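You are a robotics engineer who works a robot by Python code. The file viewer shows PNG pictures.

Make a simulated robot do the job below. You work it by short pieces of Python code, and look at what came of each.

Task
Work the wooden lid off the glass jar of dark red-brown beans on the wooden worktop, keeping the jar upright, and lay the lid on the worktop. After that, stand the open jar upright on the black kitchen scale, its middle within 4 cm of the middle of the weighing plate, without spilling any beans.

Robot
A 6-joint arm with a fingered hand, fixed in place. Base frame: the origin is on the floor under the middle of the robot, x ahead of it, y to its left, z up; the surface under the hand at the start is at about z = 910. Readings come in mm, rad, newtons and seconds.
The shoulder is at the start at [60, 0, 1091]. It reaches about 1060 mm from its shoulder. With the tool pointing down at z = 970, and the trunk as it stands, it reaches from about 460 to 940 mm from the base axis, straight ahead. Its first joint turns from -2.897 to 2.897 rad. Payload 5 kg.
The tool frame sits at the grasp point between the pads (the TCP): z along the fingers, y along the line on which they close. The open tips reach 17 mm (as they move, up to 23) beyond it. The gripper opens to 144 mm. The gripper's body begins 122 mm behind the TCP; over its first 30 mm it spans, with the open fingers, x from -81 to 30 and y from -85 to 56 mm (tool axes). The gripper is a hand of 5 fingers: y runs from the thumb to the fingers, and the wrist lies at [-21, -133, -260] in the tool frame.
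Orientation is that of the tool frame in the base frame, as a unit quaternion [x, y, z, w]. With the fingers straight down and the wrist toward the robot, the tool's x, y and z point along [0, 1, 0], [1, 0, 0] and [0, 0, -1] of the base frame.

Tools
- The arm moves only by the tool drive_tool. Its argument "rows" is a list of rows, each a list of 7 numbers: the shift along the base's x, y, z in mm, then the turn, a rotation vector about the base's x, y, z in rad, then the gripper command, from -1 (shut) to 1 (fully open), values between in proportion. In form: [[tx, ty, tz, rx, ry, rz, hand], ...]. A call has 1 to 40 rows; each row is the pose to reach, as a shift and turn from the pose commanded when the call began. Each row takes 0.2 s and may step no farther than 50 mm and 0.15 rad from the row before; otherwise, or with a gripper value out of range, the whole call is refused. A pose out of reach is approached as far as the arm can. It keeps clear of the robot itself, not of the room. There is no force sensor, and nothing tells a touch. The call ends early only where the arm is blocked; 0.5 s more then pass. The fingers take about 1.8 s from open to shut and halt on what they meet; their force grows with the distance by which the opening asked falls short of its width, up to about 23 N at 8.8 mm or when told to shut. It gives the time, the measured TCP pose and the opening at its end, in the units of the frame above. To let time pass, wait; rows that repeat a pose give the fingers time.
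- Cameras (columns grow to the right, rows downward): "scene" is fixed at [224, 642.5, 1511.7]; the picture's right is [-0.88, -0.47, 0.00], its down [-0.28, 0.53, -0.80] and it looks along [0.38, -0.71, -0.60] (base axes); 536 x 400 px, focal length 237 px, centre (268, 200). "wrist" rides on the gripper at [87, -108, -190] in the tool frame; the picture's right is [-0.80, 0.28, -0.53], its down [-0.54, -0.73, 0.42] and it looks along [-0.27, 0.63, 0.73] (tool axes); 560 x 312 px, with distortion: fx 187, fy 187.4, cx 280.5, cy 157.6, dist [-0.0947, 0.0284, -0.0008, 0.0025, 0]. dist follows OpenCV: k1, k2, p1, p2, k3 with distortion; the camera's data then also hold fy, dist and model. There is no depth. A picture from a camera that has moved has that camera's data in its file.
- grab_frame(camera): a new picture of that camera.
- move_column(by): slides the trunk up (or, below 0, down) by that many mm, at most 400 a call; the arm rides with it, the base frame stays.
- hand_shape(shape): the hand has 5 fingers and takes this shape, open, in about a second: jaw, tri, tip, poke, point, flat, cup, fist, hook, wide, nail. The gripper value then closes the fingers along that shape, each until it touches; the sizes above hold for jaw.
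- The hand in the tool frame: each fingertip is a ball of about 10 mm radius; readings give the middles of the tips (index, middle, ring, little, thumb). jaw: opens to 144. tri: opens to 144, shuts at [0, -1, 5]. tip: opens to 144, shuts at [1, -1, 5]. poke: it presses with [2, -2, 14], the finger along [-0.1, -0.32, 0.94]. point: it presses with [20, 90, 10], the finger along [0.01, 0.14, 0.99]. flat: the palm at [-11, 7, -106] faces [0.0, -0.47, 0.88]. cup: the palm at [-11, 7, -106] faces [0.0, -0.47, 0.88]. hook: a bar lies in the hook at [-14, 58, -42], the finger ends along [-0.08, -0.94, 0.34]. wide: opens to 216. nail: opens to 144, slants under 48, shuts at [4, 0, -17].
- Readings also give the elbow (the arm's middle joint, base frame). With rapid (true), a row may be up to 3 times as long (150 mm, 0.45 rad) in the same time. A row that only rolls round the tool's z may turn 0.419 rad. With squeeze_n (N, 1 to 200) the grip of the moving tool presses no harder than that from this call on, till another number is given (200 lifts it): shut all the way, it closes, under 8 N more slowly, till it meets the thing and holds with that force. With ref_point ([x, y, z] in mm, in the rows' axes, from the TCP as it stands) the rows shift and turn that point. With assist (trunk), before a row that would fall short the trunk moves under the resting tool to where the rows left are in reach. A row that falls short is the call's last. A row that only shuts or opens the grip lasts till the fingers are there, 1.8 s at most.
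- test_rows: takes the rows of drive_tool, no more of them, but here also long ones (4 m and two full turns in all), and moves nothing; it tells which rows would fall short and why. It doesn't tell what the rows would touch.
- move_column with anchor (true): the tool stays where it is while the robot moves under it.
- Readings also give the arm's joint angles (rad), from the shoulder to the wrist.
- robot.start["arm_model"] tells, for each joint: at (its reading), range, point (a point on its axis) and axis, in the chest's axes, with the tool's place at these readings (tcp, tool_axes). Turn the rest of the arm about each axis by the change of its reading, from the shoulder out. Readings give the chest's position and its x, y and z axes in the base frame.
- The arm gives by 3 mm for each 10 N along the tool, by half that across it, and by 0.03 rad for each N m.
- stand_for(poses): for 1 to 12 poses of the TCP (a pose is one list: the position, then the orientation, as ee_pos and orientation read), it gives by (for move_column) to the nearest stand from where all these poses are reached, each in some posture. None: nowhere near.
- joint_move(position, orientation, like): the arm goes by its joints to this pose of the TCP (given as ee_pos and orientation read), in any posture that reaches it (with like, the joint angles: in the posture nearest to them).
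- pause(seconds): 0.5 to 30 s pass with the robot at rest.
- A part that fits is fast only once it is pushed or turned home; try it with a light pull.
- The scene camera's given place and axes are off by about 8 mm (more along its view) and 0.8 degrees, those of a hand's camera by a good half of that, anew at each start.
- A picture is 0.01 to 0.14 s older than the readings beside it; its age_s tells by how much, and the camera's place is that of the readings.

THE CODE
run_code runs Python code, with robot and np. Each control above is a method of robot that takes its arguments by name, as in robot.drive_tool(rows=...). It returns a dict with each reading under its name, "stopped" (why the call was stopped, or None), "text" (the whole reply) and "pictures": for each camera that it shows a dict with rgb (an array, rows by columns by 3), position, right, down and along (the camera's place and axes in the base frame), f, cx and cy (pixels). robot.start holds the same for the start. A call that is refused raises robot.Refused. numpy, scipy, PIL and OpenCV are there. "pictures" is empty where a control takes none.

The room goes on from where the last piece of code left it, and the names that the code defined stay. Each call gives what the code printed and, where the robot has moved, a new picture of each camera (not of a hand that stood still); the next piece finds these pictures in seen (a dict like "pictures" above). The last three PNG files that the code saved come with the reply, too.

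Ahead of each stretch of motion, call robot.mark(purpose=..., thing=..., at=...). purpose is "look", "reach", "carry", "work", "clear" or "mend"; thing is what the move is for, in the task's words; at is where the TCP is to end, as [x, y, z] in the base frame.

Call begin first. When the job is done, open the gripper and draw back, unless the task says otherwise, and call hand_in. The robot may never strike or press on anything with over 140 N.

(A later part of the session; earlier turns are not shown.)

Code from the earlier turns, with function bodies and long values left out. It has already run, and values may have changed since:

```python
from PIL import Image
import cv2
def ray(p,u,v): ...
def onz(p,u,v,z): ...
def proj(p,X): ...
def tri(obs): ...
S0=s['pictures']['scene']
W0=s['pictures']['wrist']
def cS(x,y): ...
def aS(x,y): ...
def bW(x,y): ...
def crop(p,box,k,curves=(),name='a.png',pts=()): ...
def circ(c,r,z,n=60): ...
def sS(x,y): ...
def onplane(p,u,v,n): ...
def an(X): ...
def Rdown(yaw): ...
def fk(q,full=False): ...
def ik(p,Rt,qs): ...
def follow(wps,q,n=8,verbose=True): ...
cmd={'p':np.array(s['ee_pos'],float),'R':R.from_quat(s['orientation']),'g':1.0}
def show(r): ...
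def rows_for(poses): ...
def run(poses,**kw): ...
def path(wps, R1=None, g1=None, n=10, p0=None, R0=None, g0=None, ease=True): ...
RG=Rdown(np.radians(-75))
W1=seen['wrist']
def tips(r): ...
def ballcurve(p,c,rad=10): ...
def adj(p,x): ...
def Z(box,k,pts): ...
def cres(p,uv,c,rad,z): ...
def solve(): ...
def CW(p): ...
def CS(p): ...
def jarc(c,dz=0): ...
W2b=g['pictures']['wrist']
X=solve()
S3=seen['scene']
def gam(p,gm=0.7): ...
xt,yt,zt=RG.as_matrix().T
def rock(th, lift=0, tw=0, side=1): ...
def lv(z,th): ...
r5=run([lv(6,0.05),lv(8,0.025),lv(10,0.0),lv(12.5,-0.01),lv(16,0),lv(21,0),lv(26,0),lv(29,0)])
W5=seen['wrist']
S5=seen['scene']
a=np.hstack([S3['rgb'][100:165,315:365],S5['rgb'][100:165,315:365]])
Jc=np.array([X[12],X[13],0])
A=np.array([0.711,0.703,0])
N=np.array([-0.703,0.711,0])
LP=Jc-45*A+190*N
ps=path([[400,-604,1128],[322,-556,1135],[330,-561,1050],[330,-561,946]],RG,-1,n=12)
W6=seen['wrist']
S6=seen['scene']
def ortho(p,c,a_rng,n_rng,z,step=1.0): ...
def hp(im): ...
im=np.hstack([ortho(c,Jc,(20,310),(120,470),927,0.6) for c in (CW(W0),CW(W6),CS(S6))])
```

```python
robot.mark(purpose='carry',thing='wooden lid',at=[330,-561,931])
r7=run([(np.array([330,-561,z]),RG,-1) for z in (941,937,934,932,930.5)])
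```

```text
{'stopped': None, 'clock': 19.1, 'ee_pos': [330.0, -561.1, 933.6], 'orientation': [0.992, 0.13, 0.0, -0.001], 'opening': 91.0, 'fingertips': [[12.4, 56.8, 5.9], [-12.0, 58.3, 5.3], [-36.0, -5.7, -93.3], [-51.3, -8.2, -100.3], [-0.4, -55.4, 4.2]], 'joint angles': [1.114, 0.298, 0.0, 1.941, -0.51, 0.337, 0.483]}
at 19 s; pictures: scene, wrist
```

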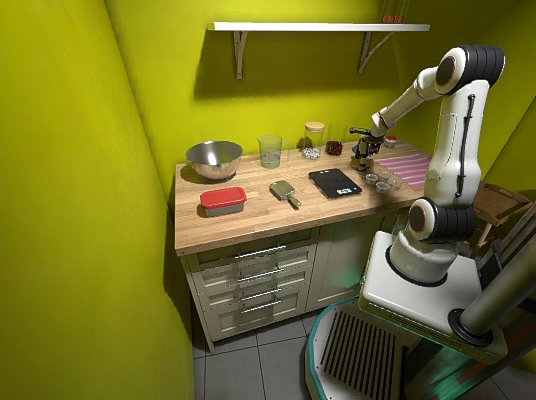

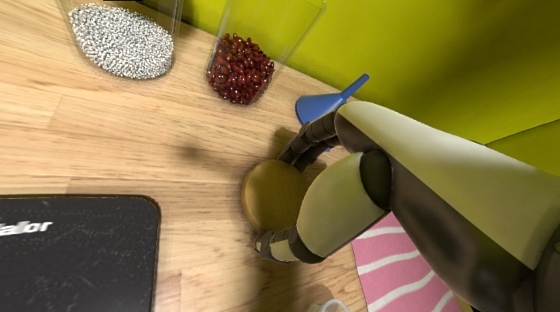

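```python
W7=seen['wrist'];S7=seen['scene']
Image.fromarray(np.hstack([gam(w)['rgb'][135:285,215:325] for w in (W6,W7)])).resize((1540,1050),Image.BICUBIC).save('a.png')
Image.fromarray(np.hstack([gam(w)['rgb'][140:180,342:382] for w in (S6,S7)])).resize((1600,800),Image.BICUBIC).save('b.png')
```

```text
at 19 s; pictures: a.png, b.png
```

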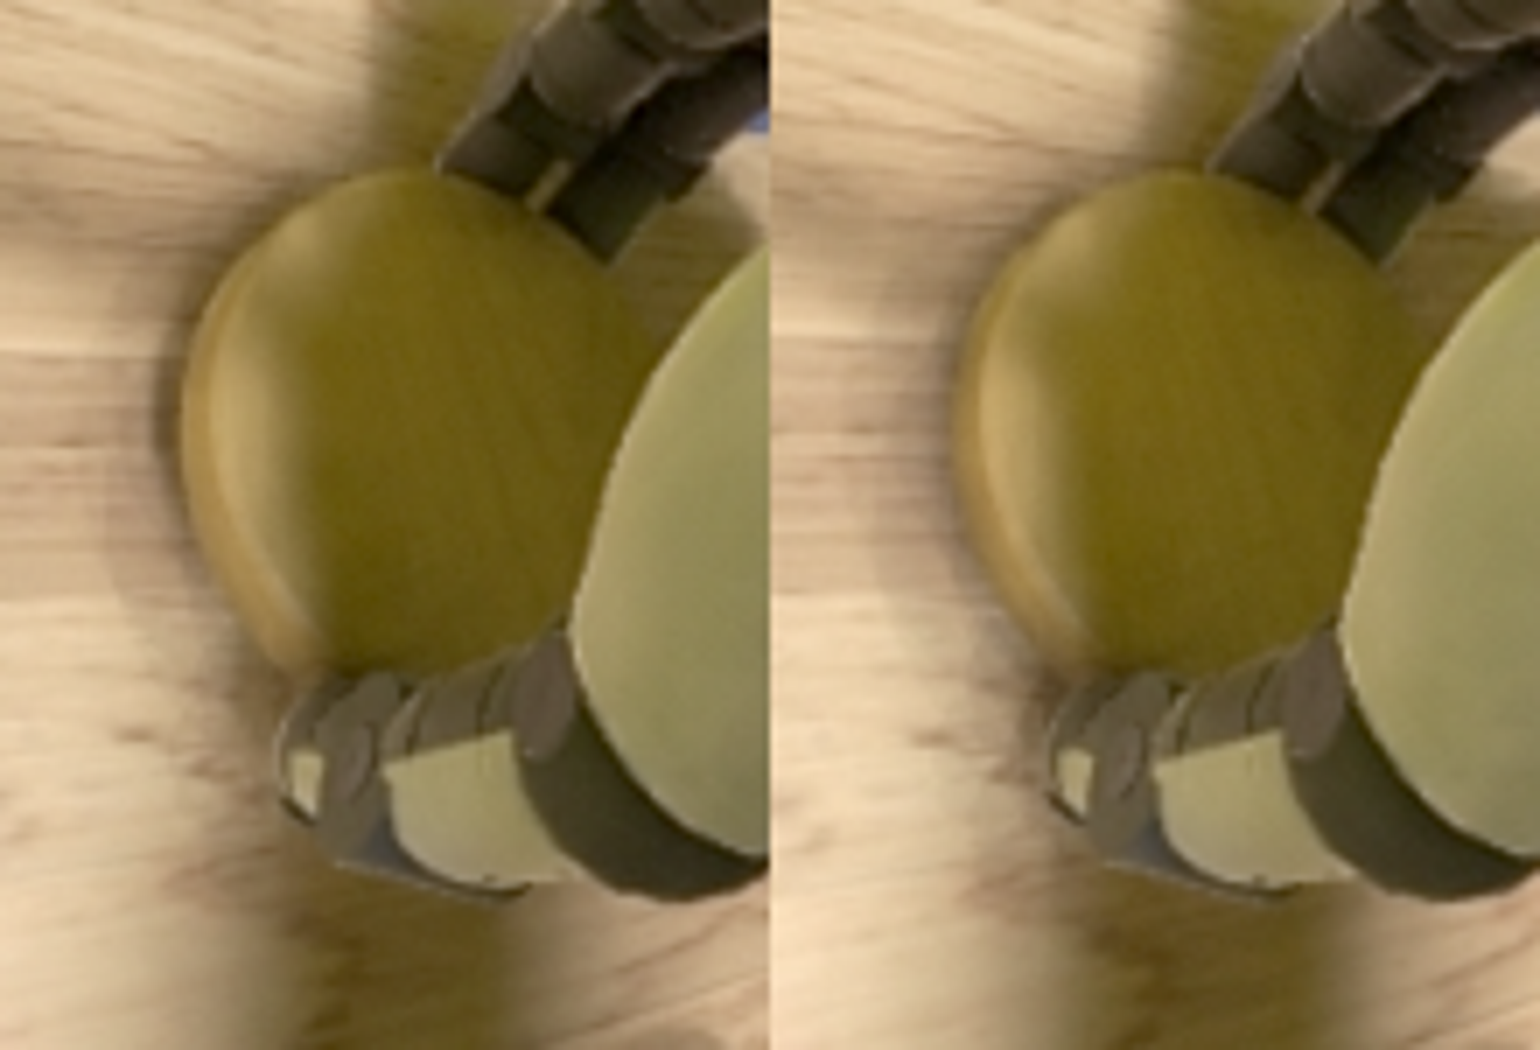

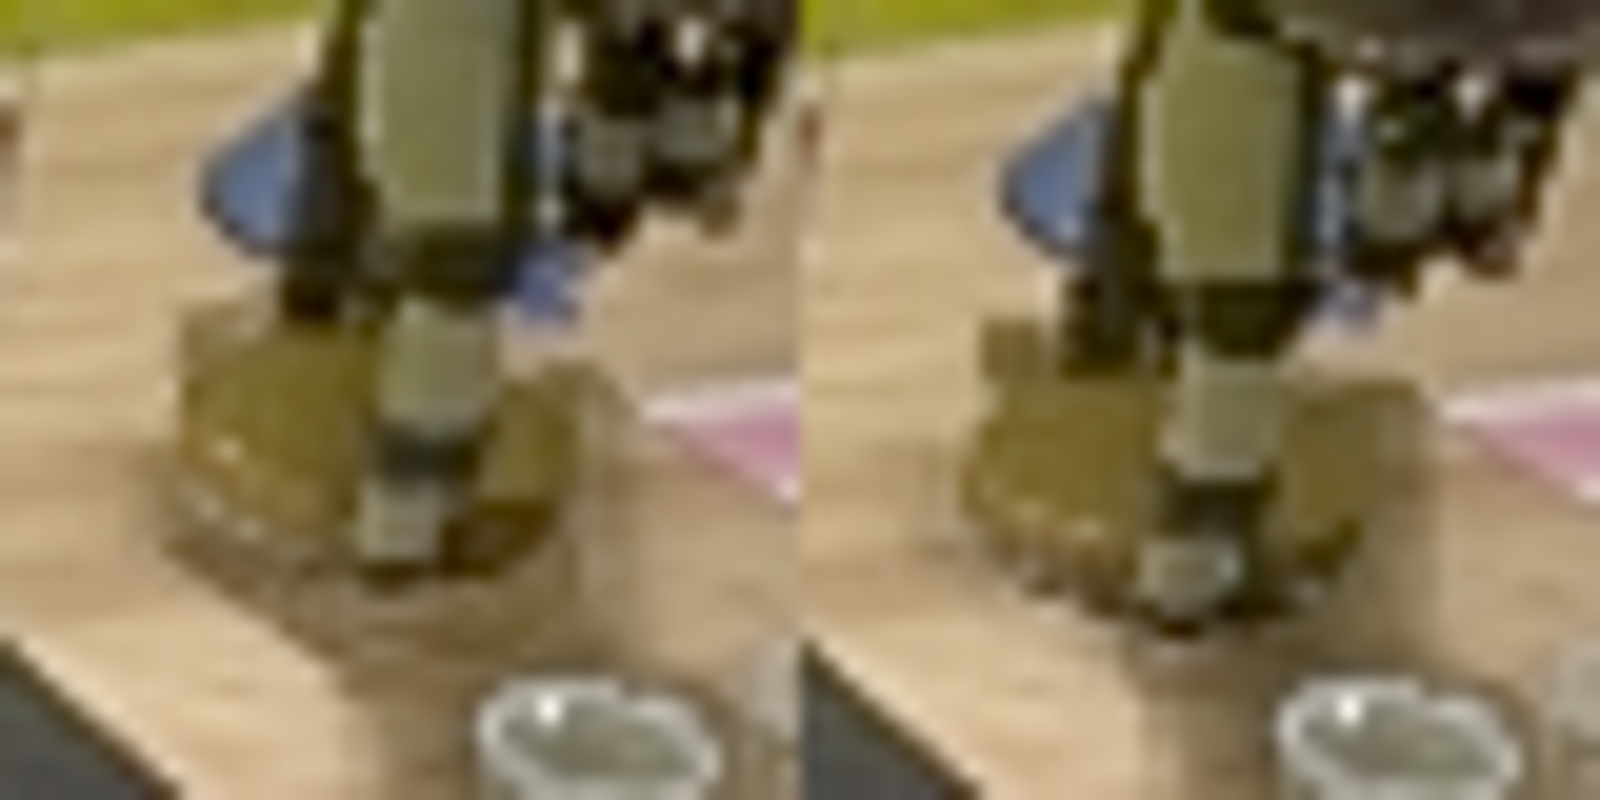

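```python
def bezpts(C,n=100):
    C=np.array(C,float);out=[]
    for t in np.linspace(0,1,n):
        c=C.copy()
        while len(c)>1:c=c[:-1]*(1-t)+c[1:]*t
        out.append(c[0])
    return np.array(out)
def along(B,n,lin=0.3):
    L=np.r_[0,np.cumsum(np.linalg.norm(np.diff(B,axis=0),axis=1))];u=np.arange(1,n+1)/n;u=(0.5-0.5*np.cos(np.pi*u))*(1-lin)+lin*u
    return np.stack([np.interp(u*L[-1],L,B[:,k]) for k in range(3)],1)
robot.mark(purpose='clear',thing='wooden lid',at=[330,-561,934])
r8=run([(np.array([330,-561,933.]),RG,0.72)])
assert r8['opening']>112
JG=np.array([496.0,-664.5,1062])
B=np.vstack([bezpts([cmd['p'],[330,-561,1060],[322,-556,1140],[420,-617,1135],[496,-664.5,1140],[496,-664.5,1102]]),[JG]])
pp=along(B,18,0.2)
for p in pp:
    print(p.round(),'finger',round(np.hypot(*(p+72*yt-Jc)[:2])-48-22),'thumb',round(np.hypot(*(p-72*yt-Jc)[:2])-58),'z gap',round(p[2]-17-1076))
ps=[(p,RG,0.72) for p in pp]
print(robot.test_rows(rows=rows_for(ps))['text'])
robot.mark(purpose='reach',thing='open jar of dark red-brown beans',at=list(JG))
r9=run(ps)
```

```text
{'stopped': None, 'clock': 19.7, 'ee_pos': [330.3, -560.1, 933.0], 'orientation': [0.992, 0.13, 0.0, -0.002], 'opening': 95.4, 'fingertips': [[11.8, 59.5, 5.8], [-12.2, 58.8, 5.3], [-36.0, -5.7, -93.3], [-51.3, -8.2, -100.3], [-0.2, -57.8, 3.7]], 'joint angles': [1.114, 0.295, 0.0, 1.944, -0.508, 0.339, 0.48]}
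Traceback (most recent call last):
  File "code24", line 14, in <module>
    assert r8['opening']>112
           ^^^^^^^^^^^^^^^^^
AssertionError
at 20 s; pictures: scene, wrist
```

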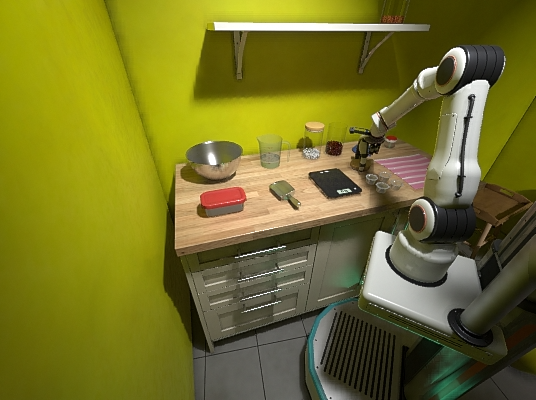

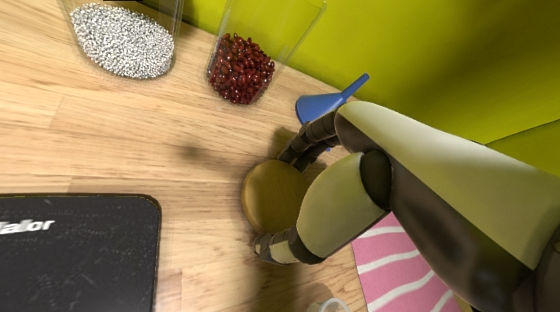

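```python
r8=run([(cmd['p'].copy(),RG,0.72)]*2)
assert r8['opening']>112
JG=np.array([496.0,-664.5,1062])
B=np.vstack([bezpts([cmd['p'],[330,-561,1060],[322,-556,1140],[420,-617,1135],[496,-664.5,1140],[496,-664.5,1102]]),[JG]])
pp=along(B,18,0.2)
ok=True
for p in pp:
    f_=np.hypot(*(p+72*yt-Jc)[:2])-48;t_=np.hypot(*(p-72*yt-Jc)[:2])-48;zg=p[2]-17-1076
    print(p.round(),'finger',round(f_),'thumb',round(t_),'z gap',round(zg))
    if zg<10 and (f_<20 or t_<20): ok=False
ps=[(p,RG,0.72) for p in pp]
print(ok,robot.test_rows(rows=rows_for(ps))['text'])
if ok:
    robot.mark(purpose='reach',thing='open jar of dark red-brown beans',at=list(JG))
    r9=run(ps)
```

```text
{'stopped': None, 'clock': 20.9, 'ee_pos': [330.4, -560.4, 933.1], 'orientation': [0.992, 0.13, 0.0, -0.002], 'opening': 124.4, 'fingertips': [[12.4, 72.0, 6.5], [-11.6, 72.4, 5.1], [-35.2, -10.0, -79.1], [-52.4, -11.8, -87.5], [0.4, -73.1, 3.4]], 'joint angles': [1.114, 0.295, 0.0, 1.943, -0.504, 0.34, 0.476]}
[ 330. -561.  940.] finger 103 thumb 205 z gap -153
[ 330. -561.  951.] finger 103 thumb 205 z gap -142
[ 330. -561.  967.] finger 103 thumb 205 z gap -126
[ 330. -561.  987.] finger 103 thumb 205 z gap -106
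[ 331. -562. 1011.] finger 102 thumb 203 z gap -82
[ 334. -563. 1038.] finger 99 thumb 200 z gap -55
[ 341. -568. 1066.] finger 91 thumb 192 z gap -27
[ 354. -576. 1092.] finger 76 thumb 177 z gap -1
[ 375. -589. 1112.] finger 54 thumb 153 z gap 19
[ 400. -605. 1123.] finger 30 thumb 124 z gap 30
[ 426. -621. 1129.] finger 9 thumb 95 z gap 36
[ 451. -636. 1129.] finger 1 thumb 68 z gap 36
[ 473. -650. 1125.] finger 8 thumb 45 z gap 32
[ 491. -662. 1115.] finger 20 thumb 28 z gap 22
[ 496. -664. 1096.] finger 24 thumb 24 z gap 3
[ 496. -664. 1080.] finger 24 thumb 24 z gap -13
[ 496. -664. 1069.] finger 24 thumb 24 z gap -24
[ 496. -664. 1062.] finger 24 thumb 24 z gap -31
True every row is in reach
fingertips at the last pose, as now bent (base frame): [[527.0, -730.0, 1057.0], [503.0, -736.0, 1058.0], [460.0, -663.0, 1142.0], [443.0, -666.0, 1151.0], [478.0, -593.0, 1059.0]]
{'stopped': None, 'clock': 25.0, 'ee_pos': [495.0, -662.4, 1062.2], 'orientation': [0.992, 0.13, 0.0, -0.002], 'opening': 124.4, 'fingertips': [[12.4, 72.0, 6.5], [-11.6, 72.4, 5.1], [-35.2, -10.0, -79.1], [-51.1, -11.0, -87.7], [0.4, -73.1, 3.4]], 'joint angles': [0.955, 0.661, 0.0, 1.058, -0.545, 0.97, 0.227]}
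at 25 s; pictures: scene, wrist
```

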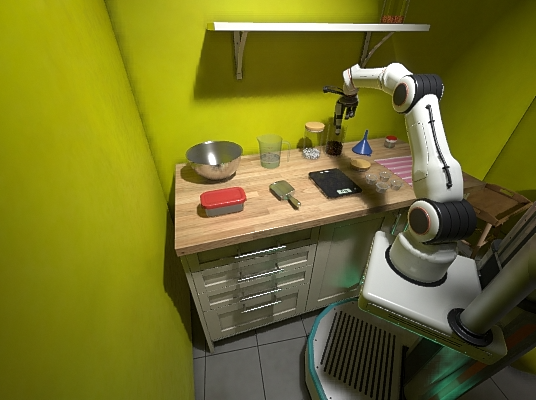

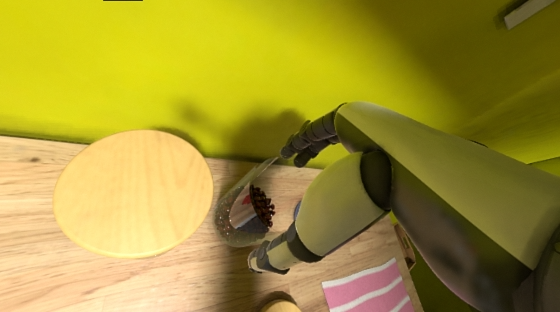

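```python
W9=seen['wrist'];S9=seen['scene']
r10=run([(cmd['p'].copy(),RG,-1)])
print(tips(r10).round(1))
```

```text
{'stopped': None, 'clock': 27.9, 'ee_pos': [495.5, -662.7, 1061.8], 'orientation': [0.992, 0.129, -0.001, -0.001], 'opening': 90.3, 'fingertips': [[14.0, 57.0, 5.8], [-11.4, 56.9, 5.9], [-35.3, -8.0, -92.6], [-52.2, -8.1, -99.6], [0.6, -54.1, 4.8]], 'joint angles': [0.955, 0.661, 0.0, 1.059, -0.548, 0.967, 0.232]}
[[ 523.6 -714.2 1055.8]
 [ 499.  -720.6 1055.8]
 [ 459.5 -664.2 1154.5]
 [ 443.2 -668.4 1161.5]
 [ 482.2 -610.2 1057.1]]
at 28 s; pictures: scene, wrist
```

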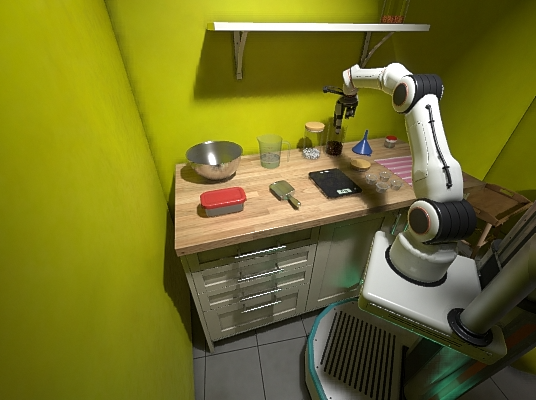

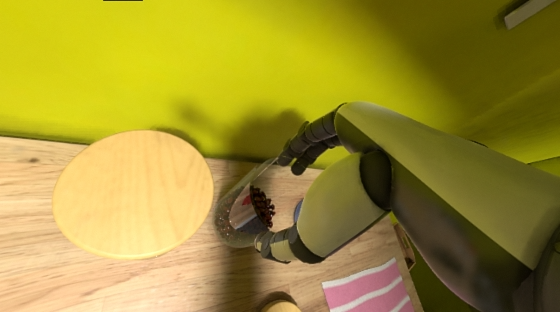

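```python
W10=seen['wrist'];S10=seen['scene'];T10=tips(r10)
crop(gam(CW(W10)),(195,125,335,275),8,jarc(X[12:14])[1:]+[ballcurve(CW(W10),t) for t in T10[[0,1,4]]],'a.png')
crop(CS(S10),(300,95,400,205),10,[],'b.png')
# scale outline from the rectified views: a 82..248, n 188..410
SC=Jc+166*A+297*N;print(SC)
rect=[Jc+a*A+n*N+[0,0,928] for a,n in ((82,188),(248,188),(248,410),(82,410),(82,188))]
crop(CW(W0),(195,70,290,140),14,[rect,circ(SC,48,928)],'c.png')
```

```text
[ 404.93100494 -336.47180756    0.        ]
at 28 s; pictures: a.png, b.png, c.png
```

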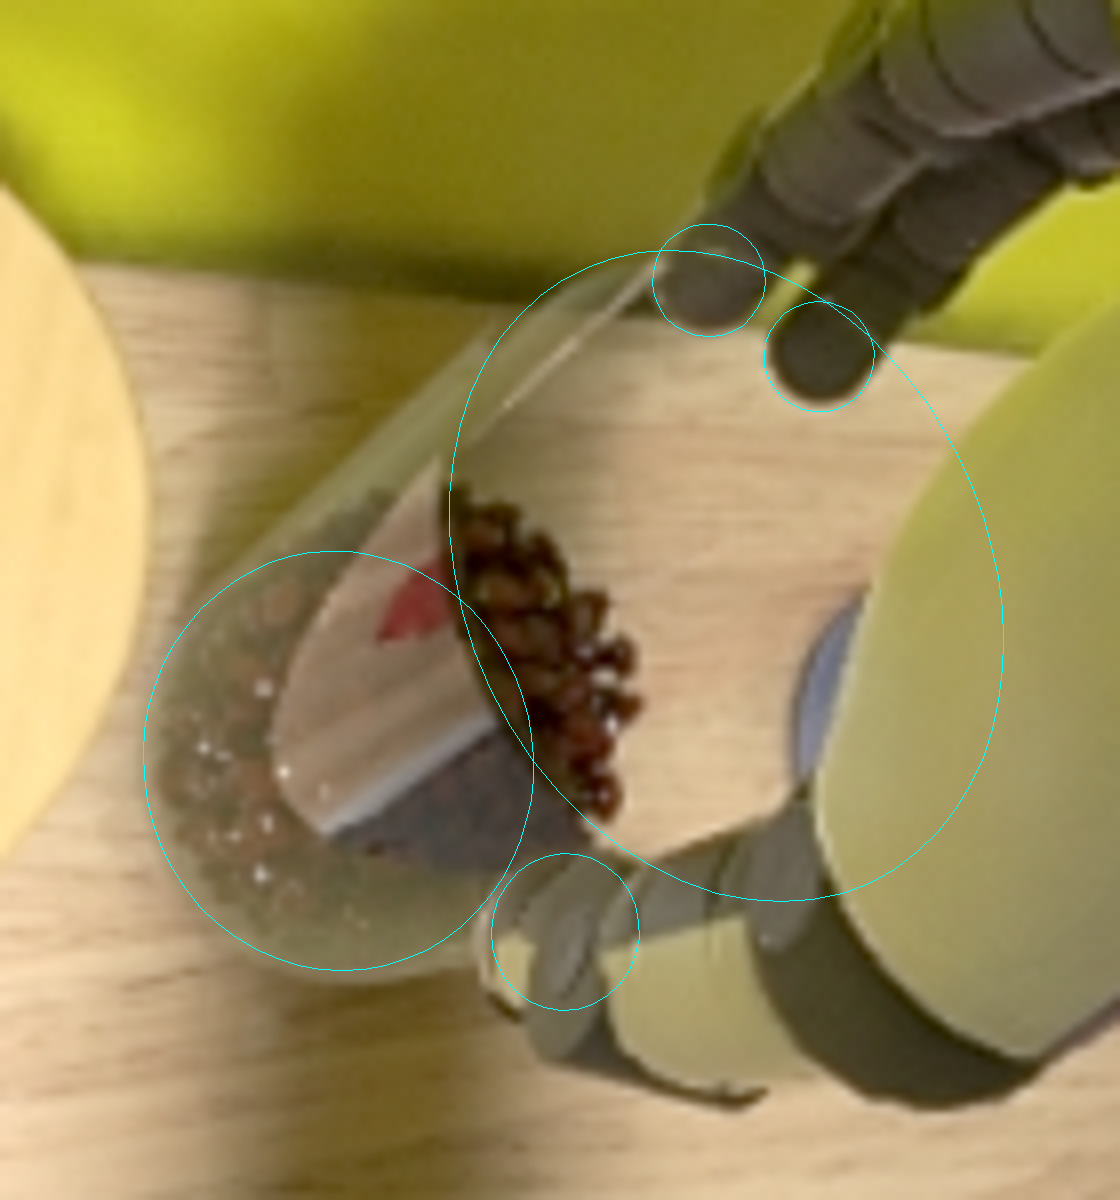

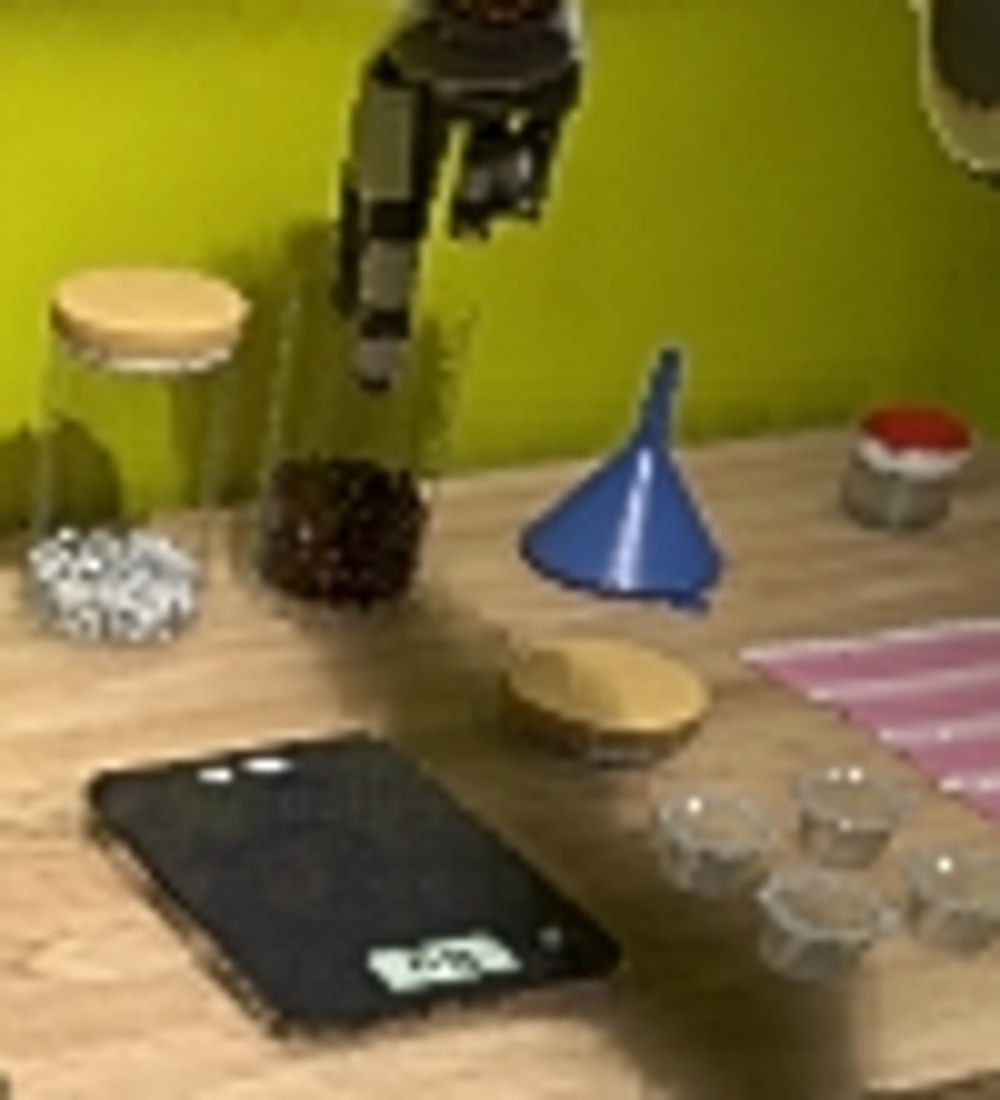

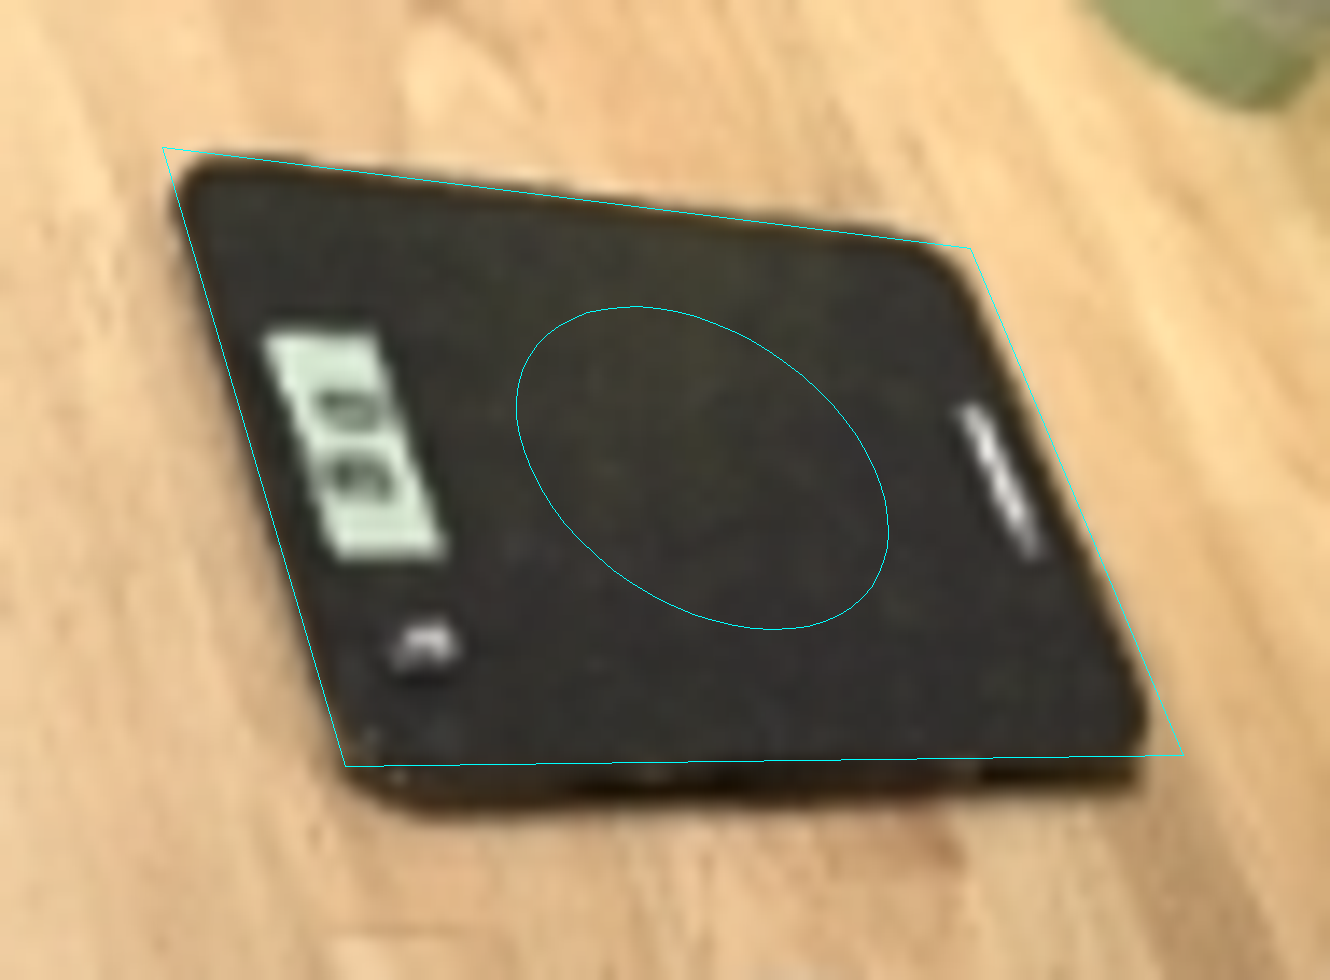

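```python
SC=Jc+166*A+292*N;print(SC)
robot.mark(purpose='carry',thing='open jar of dark red-brown beans',at=[round(SC[0]),round(SC[1]),1079])
P0=cmd['p'].copy()
B=bezpts([P0,P0+[0,0,35],P0+12*N+[0,0,46]])
r11=run([(p,RG,-1) for p in along(B,6,0.3)])
```

```text
[ 408.44600494 -340.02680756    0.        ]
{'stopped': None, 'clock': 29.6, 'ee_pos': [488.6, -655.6, 1108.9], 'orientation': [0.992, 0.13, -0.001, -0.002], 'opening': 90.4, 'fingertips': [[12.6, 55.9, 6.2], [-12.6, 57.4, 6.1], [-35.8, -6.4, -93.5], [-53.2, -6.8, -100.3], [0.6, -54.7, 4.0]], 'joint angles': [0.958, 0.62, 0.0, 1.011, -0.553, 1.072, 0.162]}
at 30 s; pictures: scene, wrist
```

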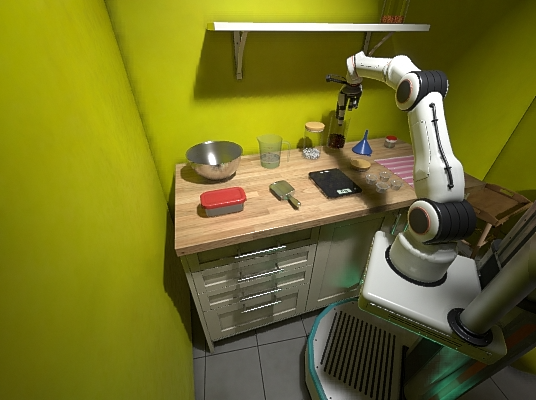

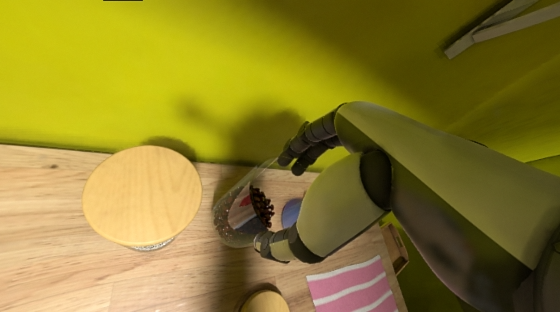

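```python
W11=seen['wrist'];S11=seen['scene']
Image.fromarray(np.hstack([gam(w)['rgb'][135:275,205:315] for w in (W10,W11)])).resize((1540,980),Image.BICUBIC).save('a.png')
Image.fromarray(np.hstack([w['rgb'][100:165,315:365] for w in (S10,S11)])).resize((1400,910),Image.BICUBIC).save('b.png')
```

```text
at 30 s; pictures: a.png, b.png
```

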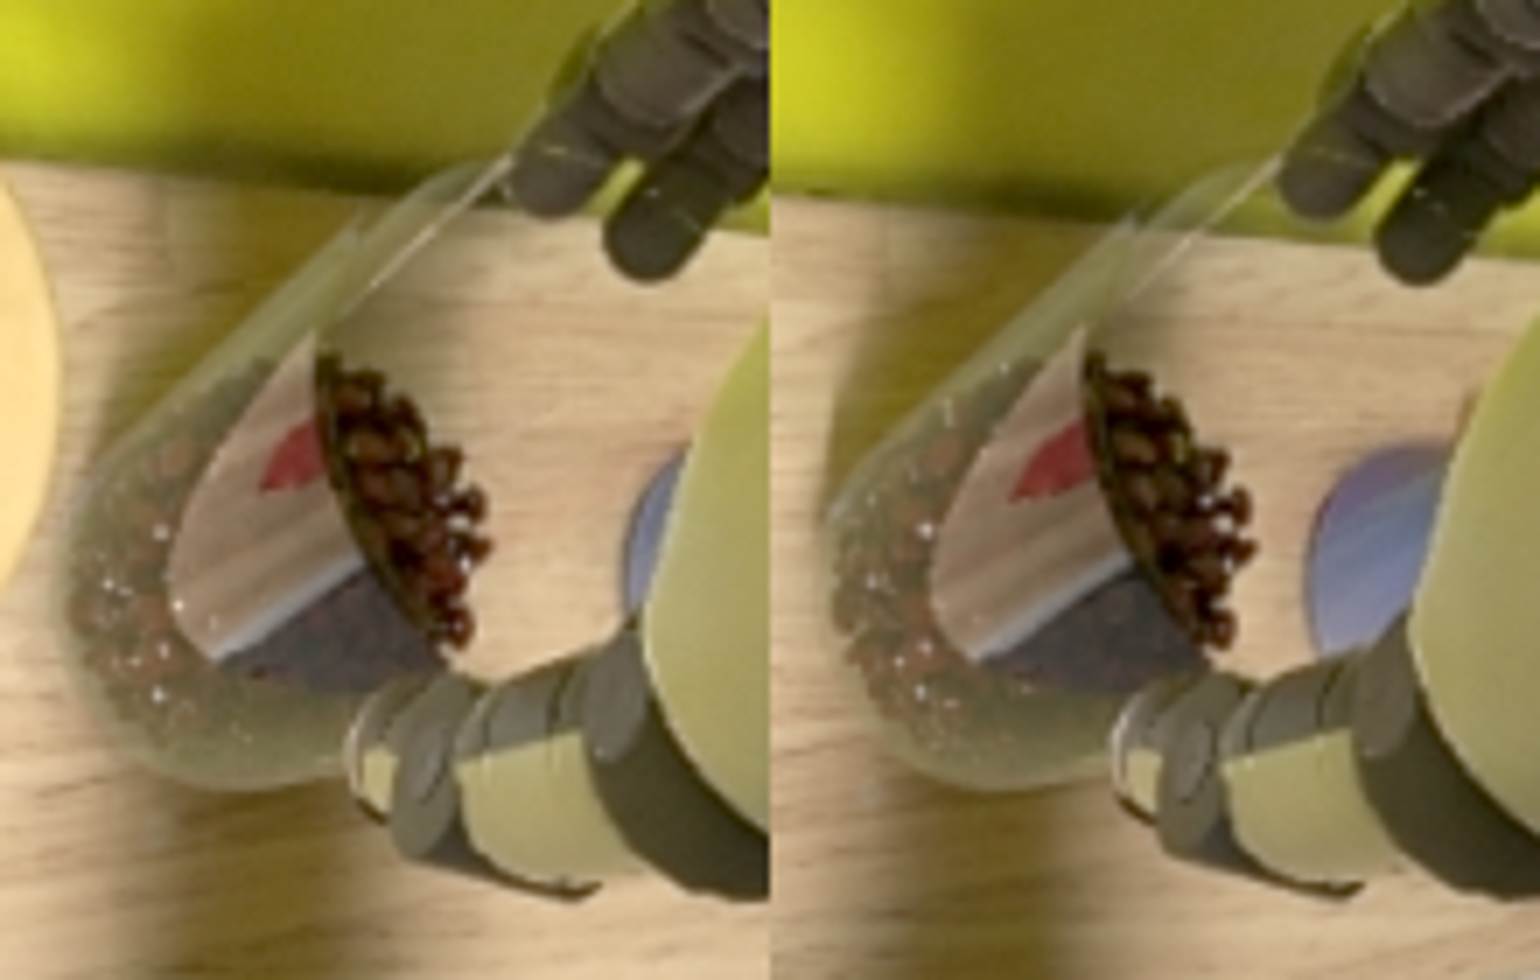

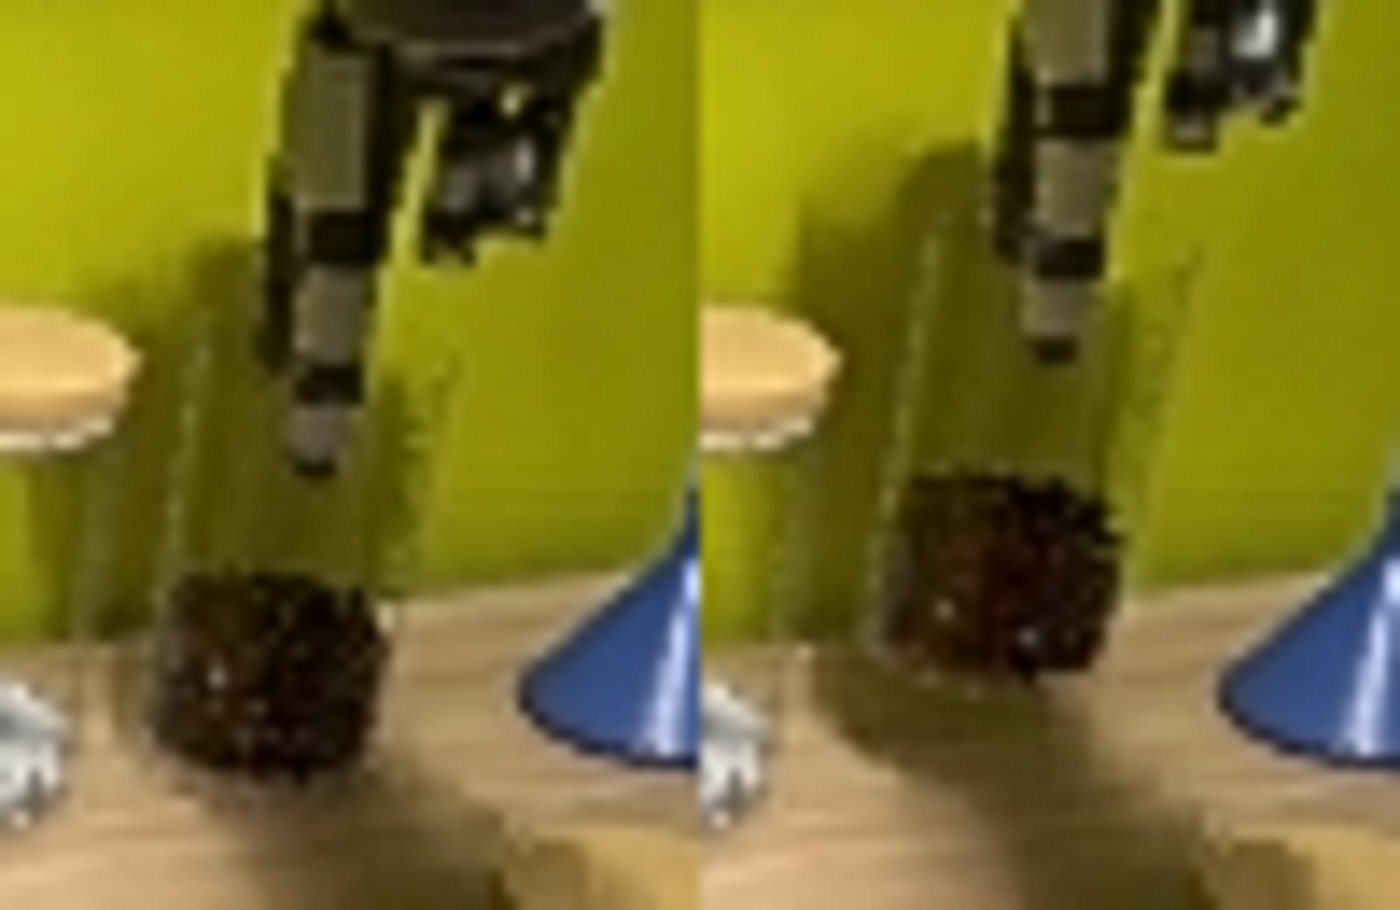

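```python
P1=cmd['p'].copy()
B=bezpts([P1,P1+110*N+15*A+[0,0,4],SC-25*N-20*A+[0,0,1116],SC+[0,0,1116],SC+[0,0,1091]])
pp=along(B,15,0.15)
for p in pp: print(p.round(),round(np.hypot(p[0]-X[14],p[1]-X[15])-97),round(p[2]-151))
ps=[(p,RG,-1) for p in pp]
print(robot.test_rows(rows=rows_for(ps))['text'])
r12=run(ps)
```

```text
[ 484. -651. 1108.] 41 957
[ 477. -640. 1109.] 41 958
[ 468. -624. 1109.] 41 958
[ 459. -602. 1110.] 42 959
[ 449. -576. 1111.] 47 960
[ 441. -547. 1112.] 57 961
[ 433. -515. 1112.] 71 961
[ 426. -482. 1113.] 90 962
[ 421. -450. 1113.] 111 962
[ 417. -419. 1113.] 132 962
[ 413. -392. 1112.] 153 961
[ 411. -368. 1110.] 172 959
[ 409. -351. 1105.] 186 954
[ 409. -341. 1097.] 194 946
[ 408. -340. 1091.] 195 940
every row is in reach
fingertips at the last pose, as now bent (base frame): [[436.0, -390.0, 1086.0], [411.0, -398.0, 1086.0], [372.0, -343.0, 1185.0], [356.0, -346.0, 1192.0], [396.0, -286.0, 1088.0]]
{'stopped': None, 'clock': 33.6, 'ee_pos': [408.5, -338.4, 1090.6], 'orientation': [0.992, 0.13, -0.001, -0.002], 'opening': 89.0, 'fingertips': [[12.1, 55.7, 5.4], [-11.5, 57.1, 5.3], [-35.8, -6.4, -93.5], [-53.2, -6.8, -100.3], [0.6, -54.7, 4.0]], 'joint angles': [0.634, -0.216, 0.0, 2.108, -0.798, 0.935, 0.728]}
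at 34 s; pictures: scene, wrist
```

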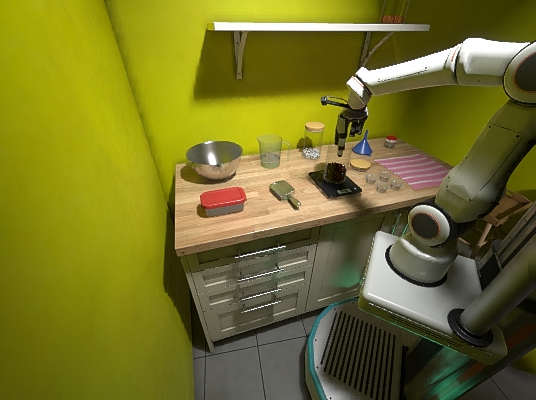

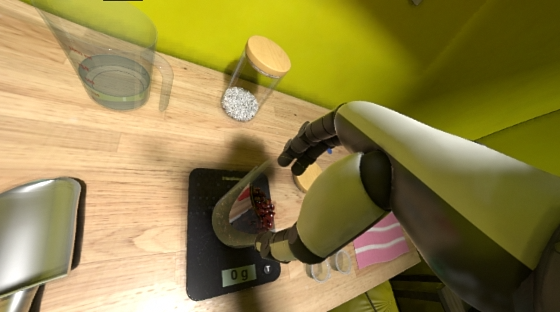

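```python
W12=seen['wrist'];S12=seen['scene']
e=np.array(r12['ee_pos'])
crop(gam(CW(W12)),(140,110,340,312),6,[rect,circ(e,47.5,e[2]-151),circ(Jc+166*A+299*N,4,928)],'a.png')
crop(CS(S12),(295,120,385,205),12,[rect,circ(e,47.5,e[2]-151)],'b.png')
for nm,(pa,pb),ar,nr,zs in (('scale',(W7,W12),(150,185),(200,222),np.arange(920,936,1.)),('scale',(W1,W12),(135,200),(200,222),np.arange(920,936,1.))):
    sc_=[np.corrcoef(hp(ortho(CW(pa),Jc,ar,nr,z,0.5)).ravel(),hp(ortho(CW(pb),Jc,ar,nr,z,0.5)).ravel())[0,1] for z in zs]
    print(nm,zs[np.argmax(sc_)],np.round(sc_,2))
Image.fromarray(np.hstack([ortho(c,Jc,(50,280),(160,440),928,0.4) for c in (CW(W1),CW(W7),CW(W12))])).save('c.png')
```

```text
scale 922.0 [0.27 0.28 0.28 0.28 0.27 0.27 0.27 0.27 0.26 0.25 0.23 0.2  0.18 0.16
 0.14 0.13]
scale 926.0 [ 0.11  0.25  0.4   0.54  0.65  0.74  0.77  0.77  0.71  0.61  0.48  0.34
  0.18  0.03 -0.1  -0.21]
at 34 s; pictures: a.png, b.png, c.png
```

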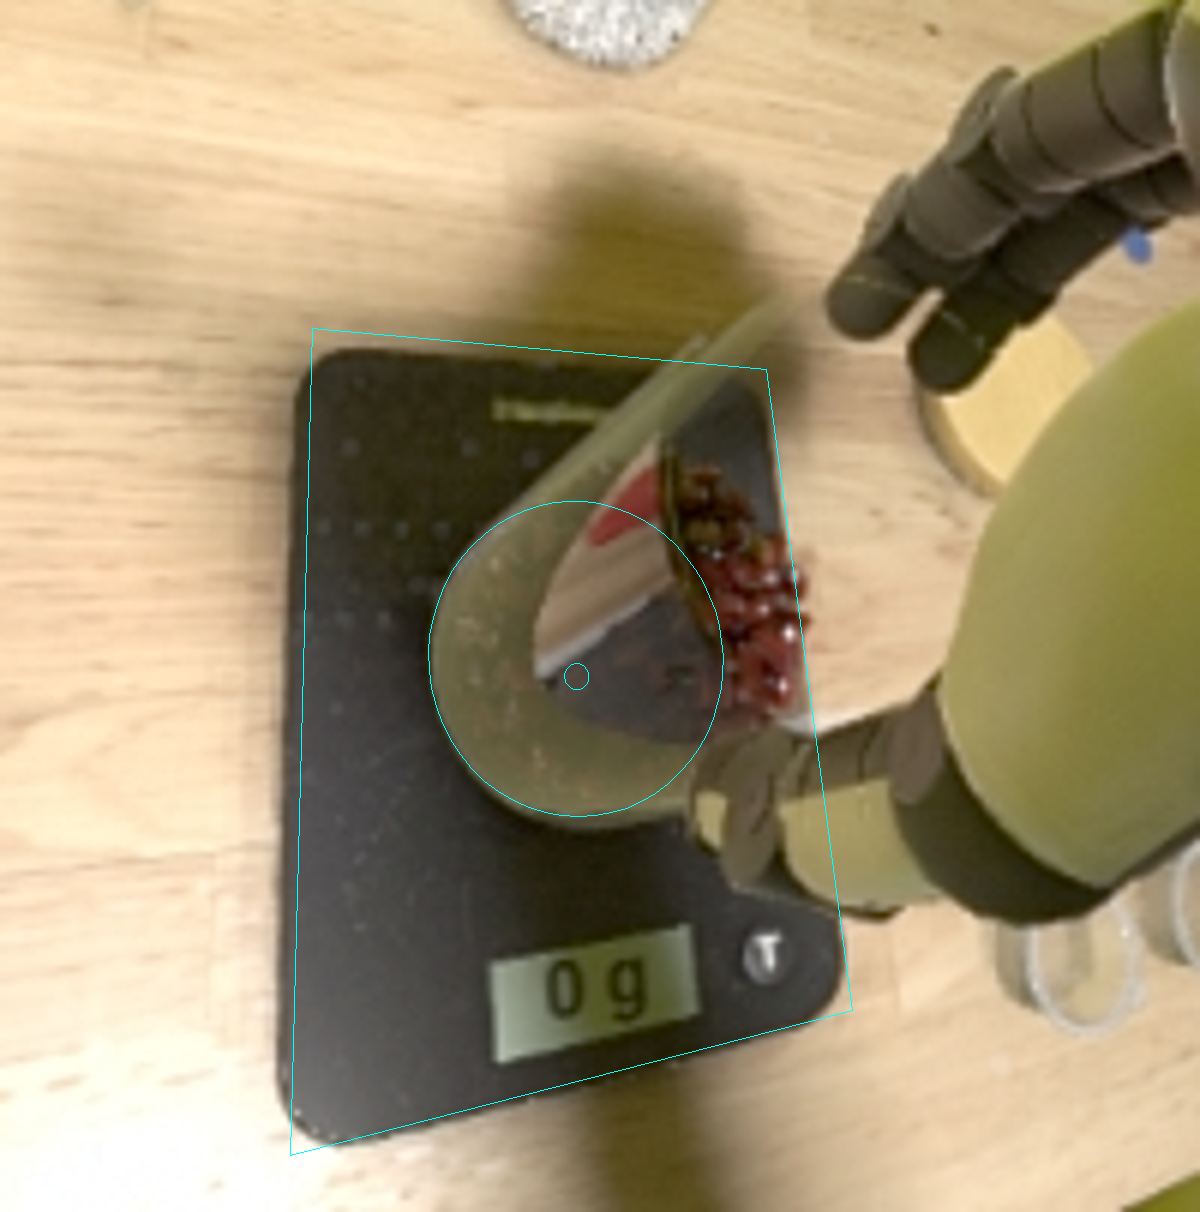

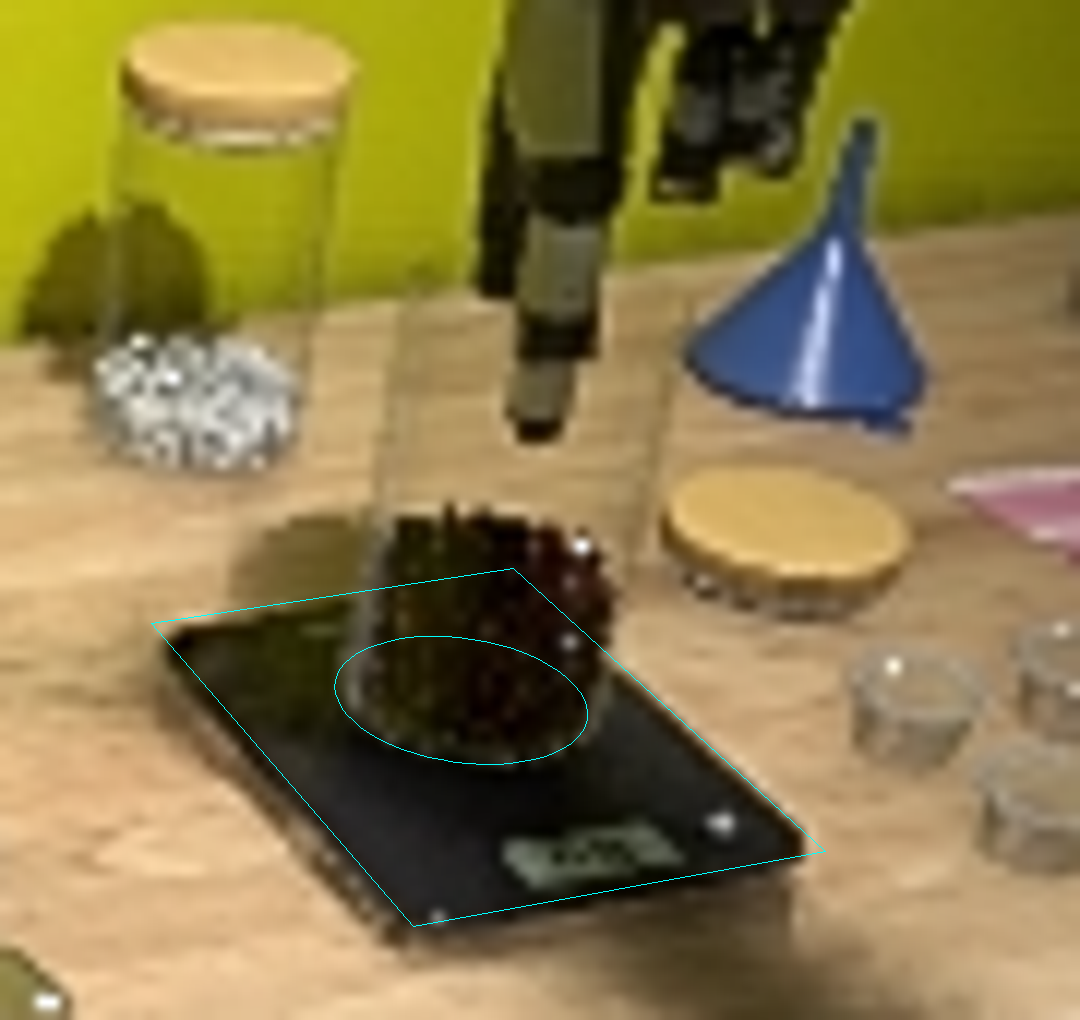

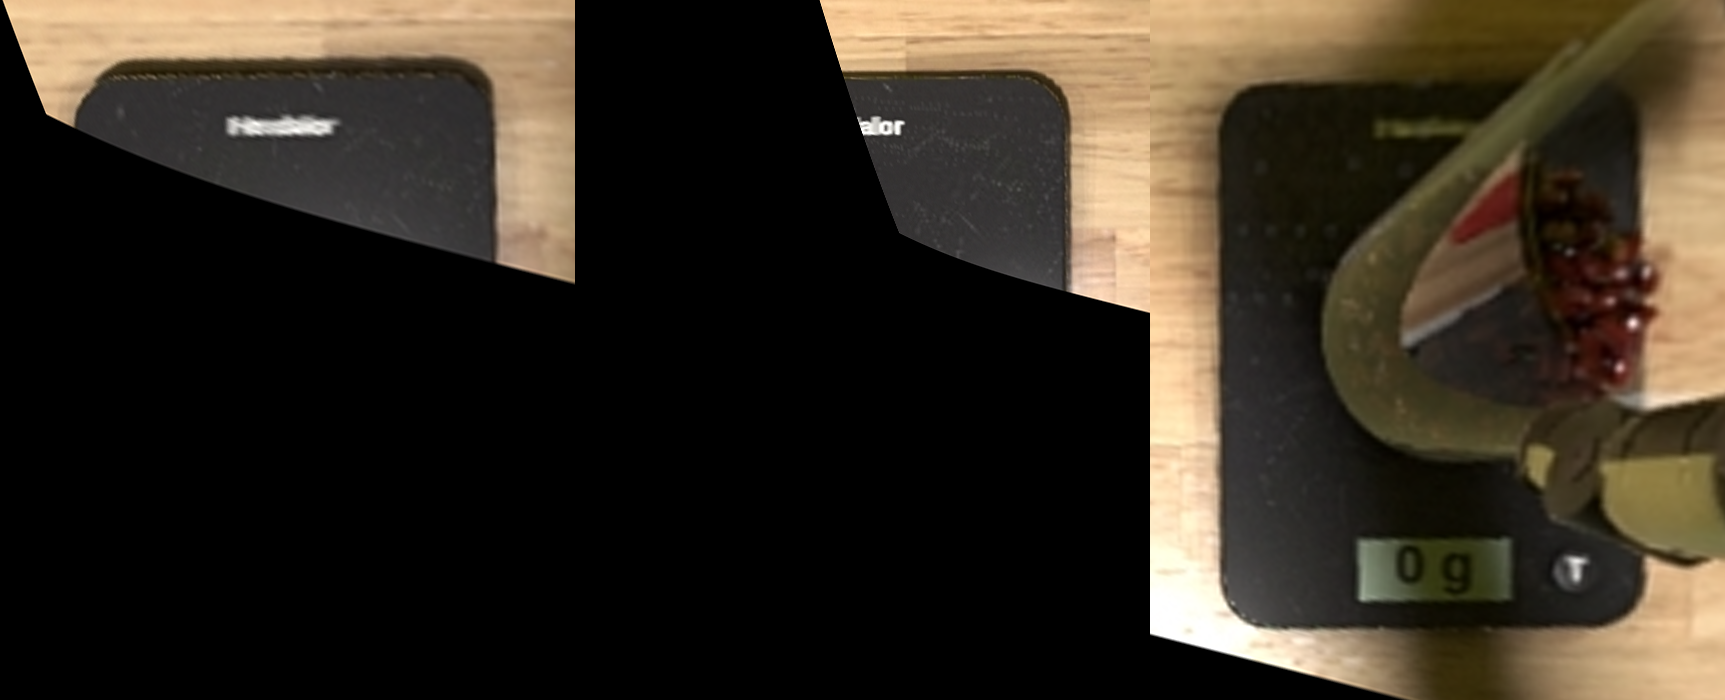

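```python
robot.mark(purpose='carry',thing='open jar of dark red-brown beans',at=[round(SC[0]),round(SC[1]),1077])
r13=run([(SC+[0,0,z],RG,-1) for z in (1087,1083,1080,1078,1076.5)])
```

```text
{'stopped': None, 'clock': 35.0, 'ee_pos': [408.8, -339.4, 1080.4], 'orientation': [0.992, 0.13, -0.001, -0.001], 'opening': 89.2, 'fingertips': [[13.0, 56.5, 5.5], [-11.5, 57.1, 5.3], [-35.8, -6.4, -93.5], [-53.2, -6.8, -100.3], [0.7, -54.7, 4.3]], 'joint angles': [0.635, -0.204, 0.0, 2.128, -0.805, 0.902, 0.761]}
at 35 s; pictures: scene, wrist
```

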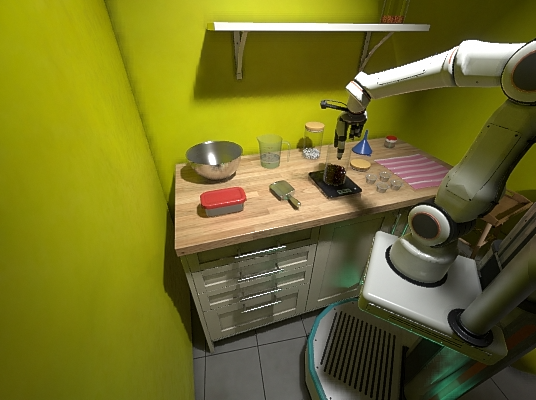

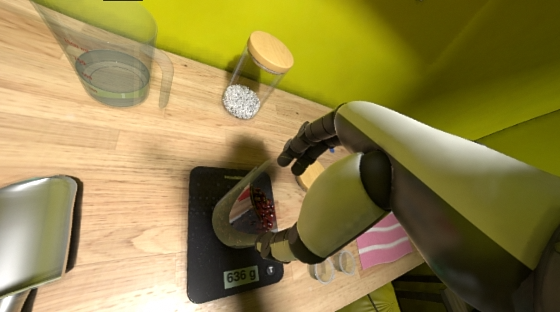

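```python
robot.mark(purpose='clear',thing='open jar of dark red-brown beans',at=[350,-360,1190])
r14=run([(cmd['p'].copy(),RG,1.0)])
if r14['opening']>125:
    P2=cmd['p'].copy()
    B=bezpts([P2,P2+[0,0,70],P2+[0,0,105],np.array([350,-360,1190.])])
    ps=[(p,RG,1.0) for p in along(B,8,0.3)]
    t=robot.test_rows(rows=rows_for(ps))['text'];print(t)
    for p,_,_ in ps: print(p.round())
    if t.startswith('every row'): r15=run(ps)
```

```text
{'stopped': None, 'clock': 40.1, 'ee_pos': [408.5, -337.8, 1078.7], 'orientation': [0.992, 0.13, -0.001, -0.002], 'opening': 136.3, 'fingertips': [[12.5, 80.3, 5.4], [-12.1, 81.9, 6.0], [-35.7, -10.1, -78.5], [-51.4, -11.0, -88.8], [-0.1, -82.2, 3.2]], 'joint angles': [0.634, -0.204, 0.0, 2.133, -0.806, 0.897, 0.766]}
every row is in reach
fingertips at the last pose, as now bent (base frame): [[383.0, -434.0, 1186.0], [360.0, -442.0, 1185.0], [313.0, -359.0, 1270.0], [298.0, -361.0, 1279.0], [329.0, -280.0, 1188.0]]
[ 408. -340. 1086.]
[ 408. -340. 1103.]
[ 407. -340. 1125.]
[ 403. -342. 1150.]
[ 392. -346. 1172.]
[ 374. -352. 1184.]
[ 359. -357. 1188.]
[ 350. -360. 1190.]
{'stopped': None, 'clock': 42.4, 'ee_pos': [350.1, -361.0, 1190.6], 'orientation': [0.992, 0.13, -0.001, -0.002], 'opening': 136.3, 'fingertips': [[12.5, 80.3, 5.4], [-12.1, 81.9, 6.0], [-35.7, -10.1, -78.5], [-51.4, -11.8, -87.3], [-0.1, -82.2, 3.2]], 'joint angles': [0.791, -0.332, 0.0, 1.963, -0.679, 1.133, 0.34]}
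at 42 s; pictures: scene, wrist
```

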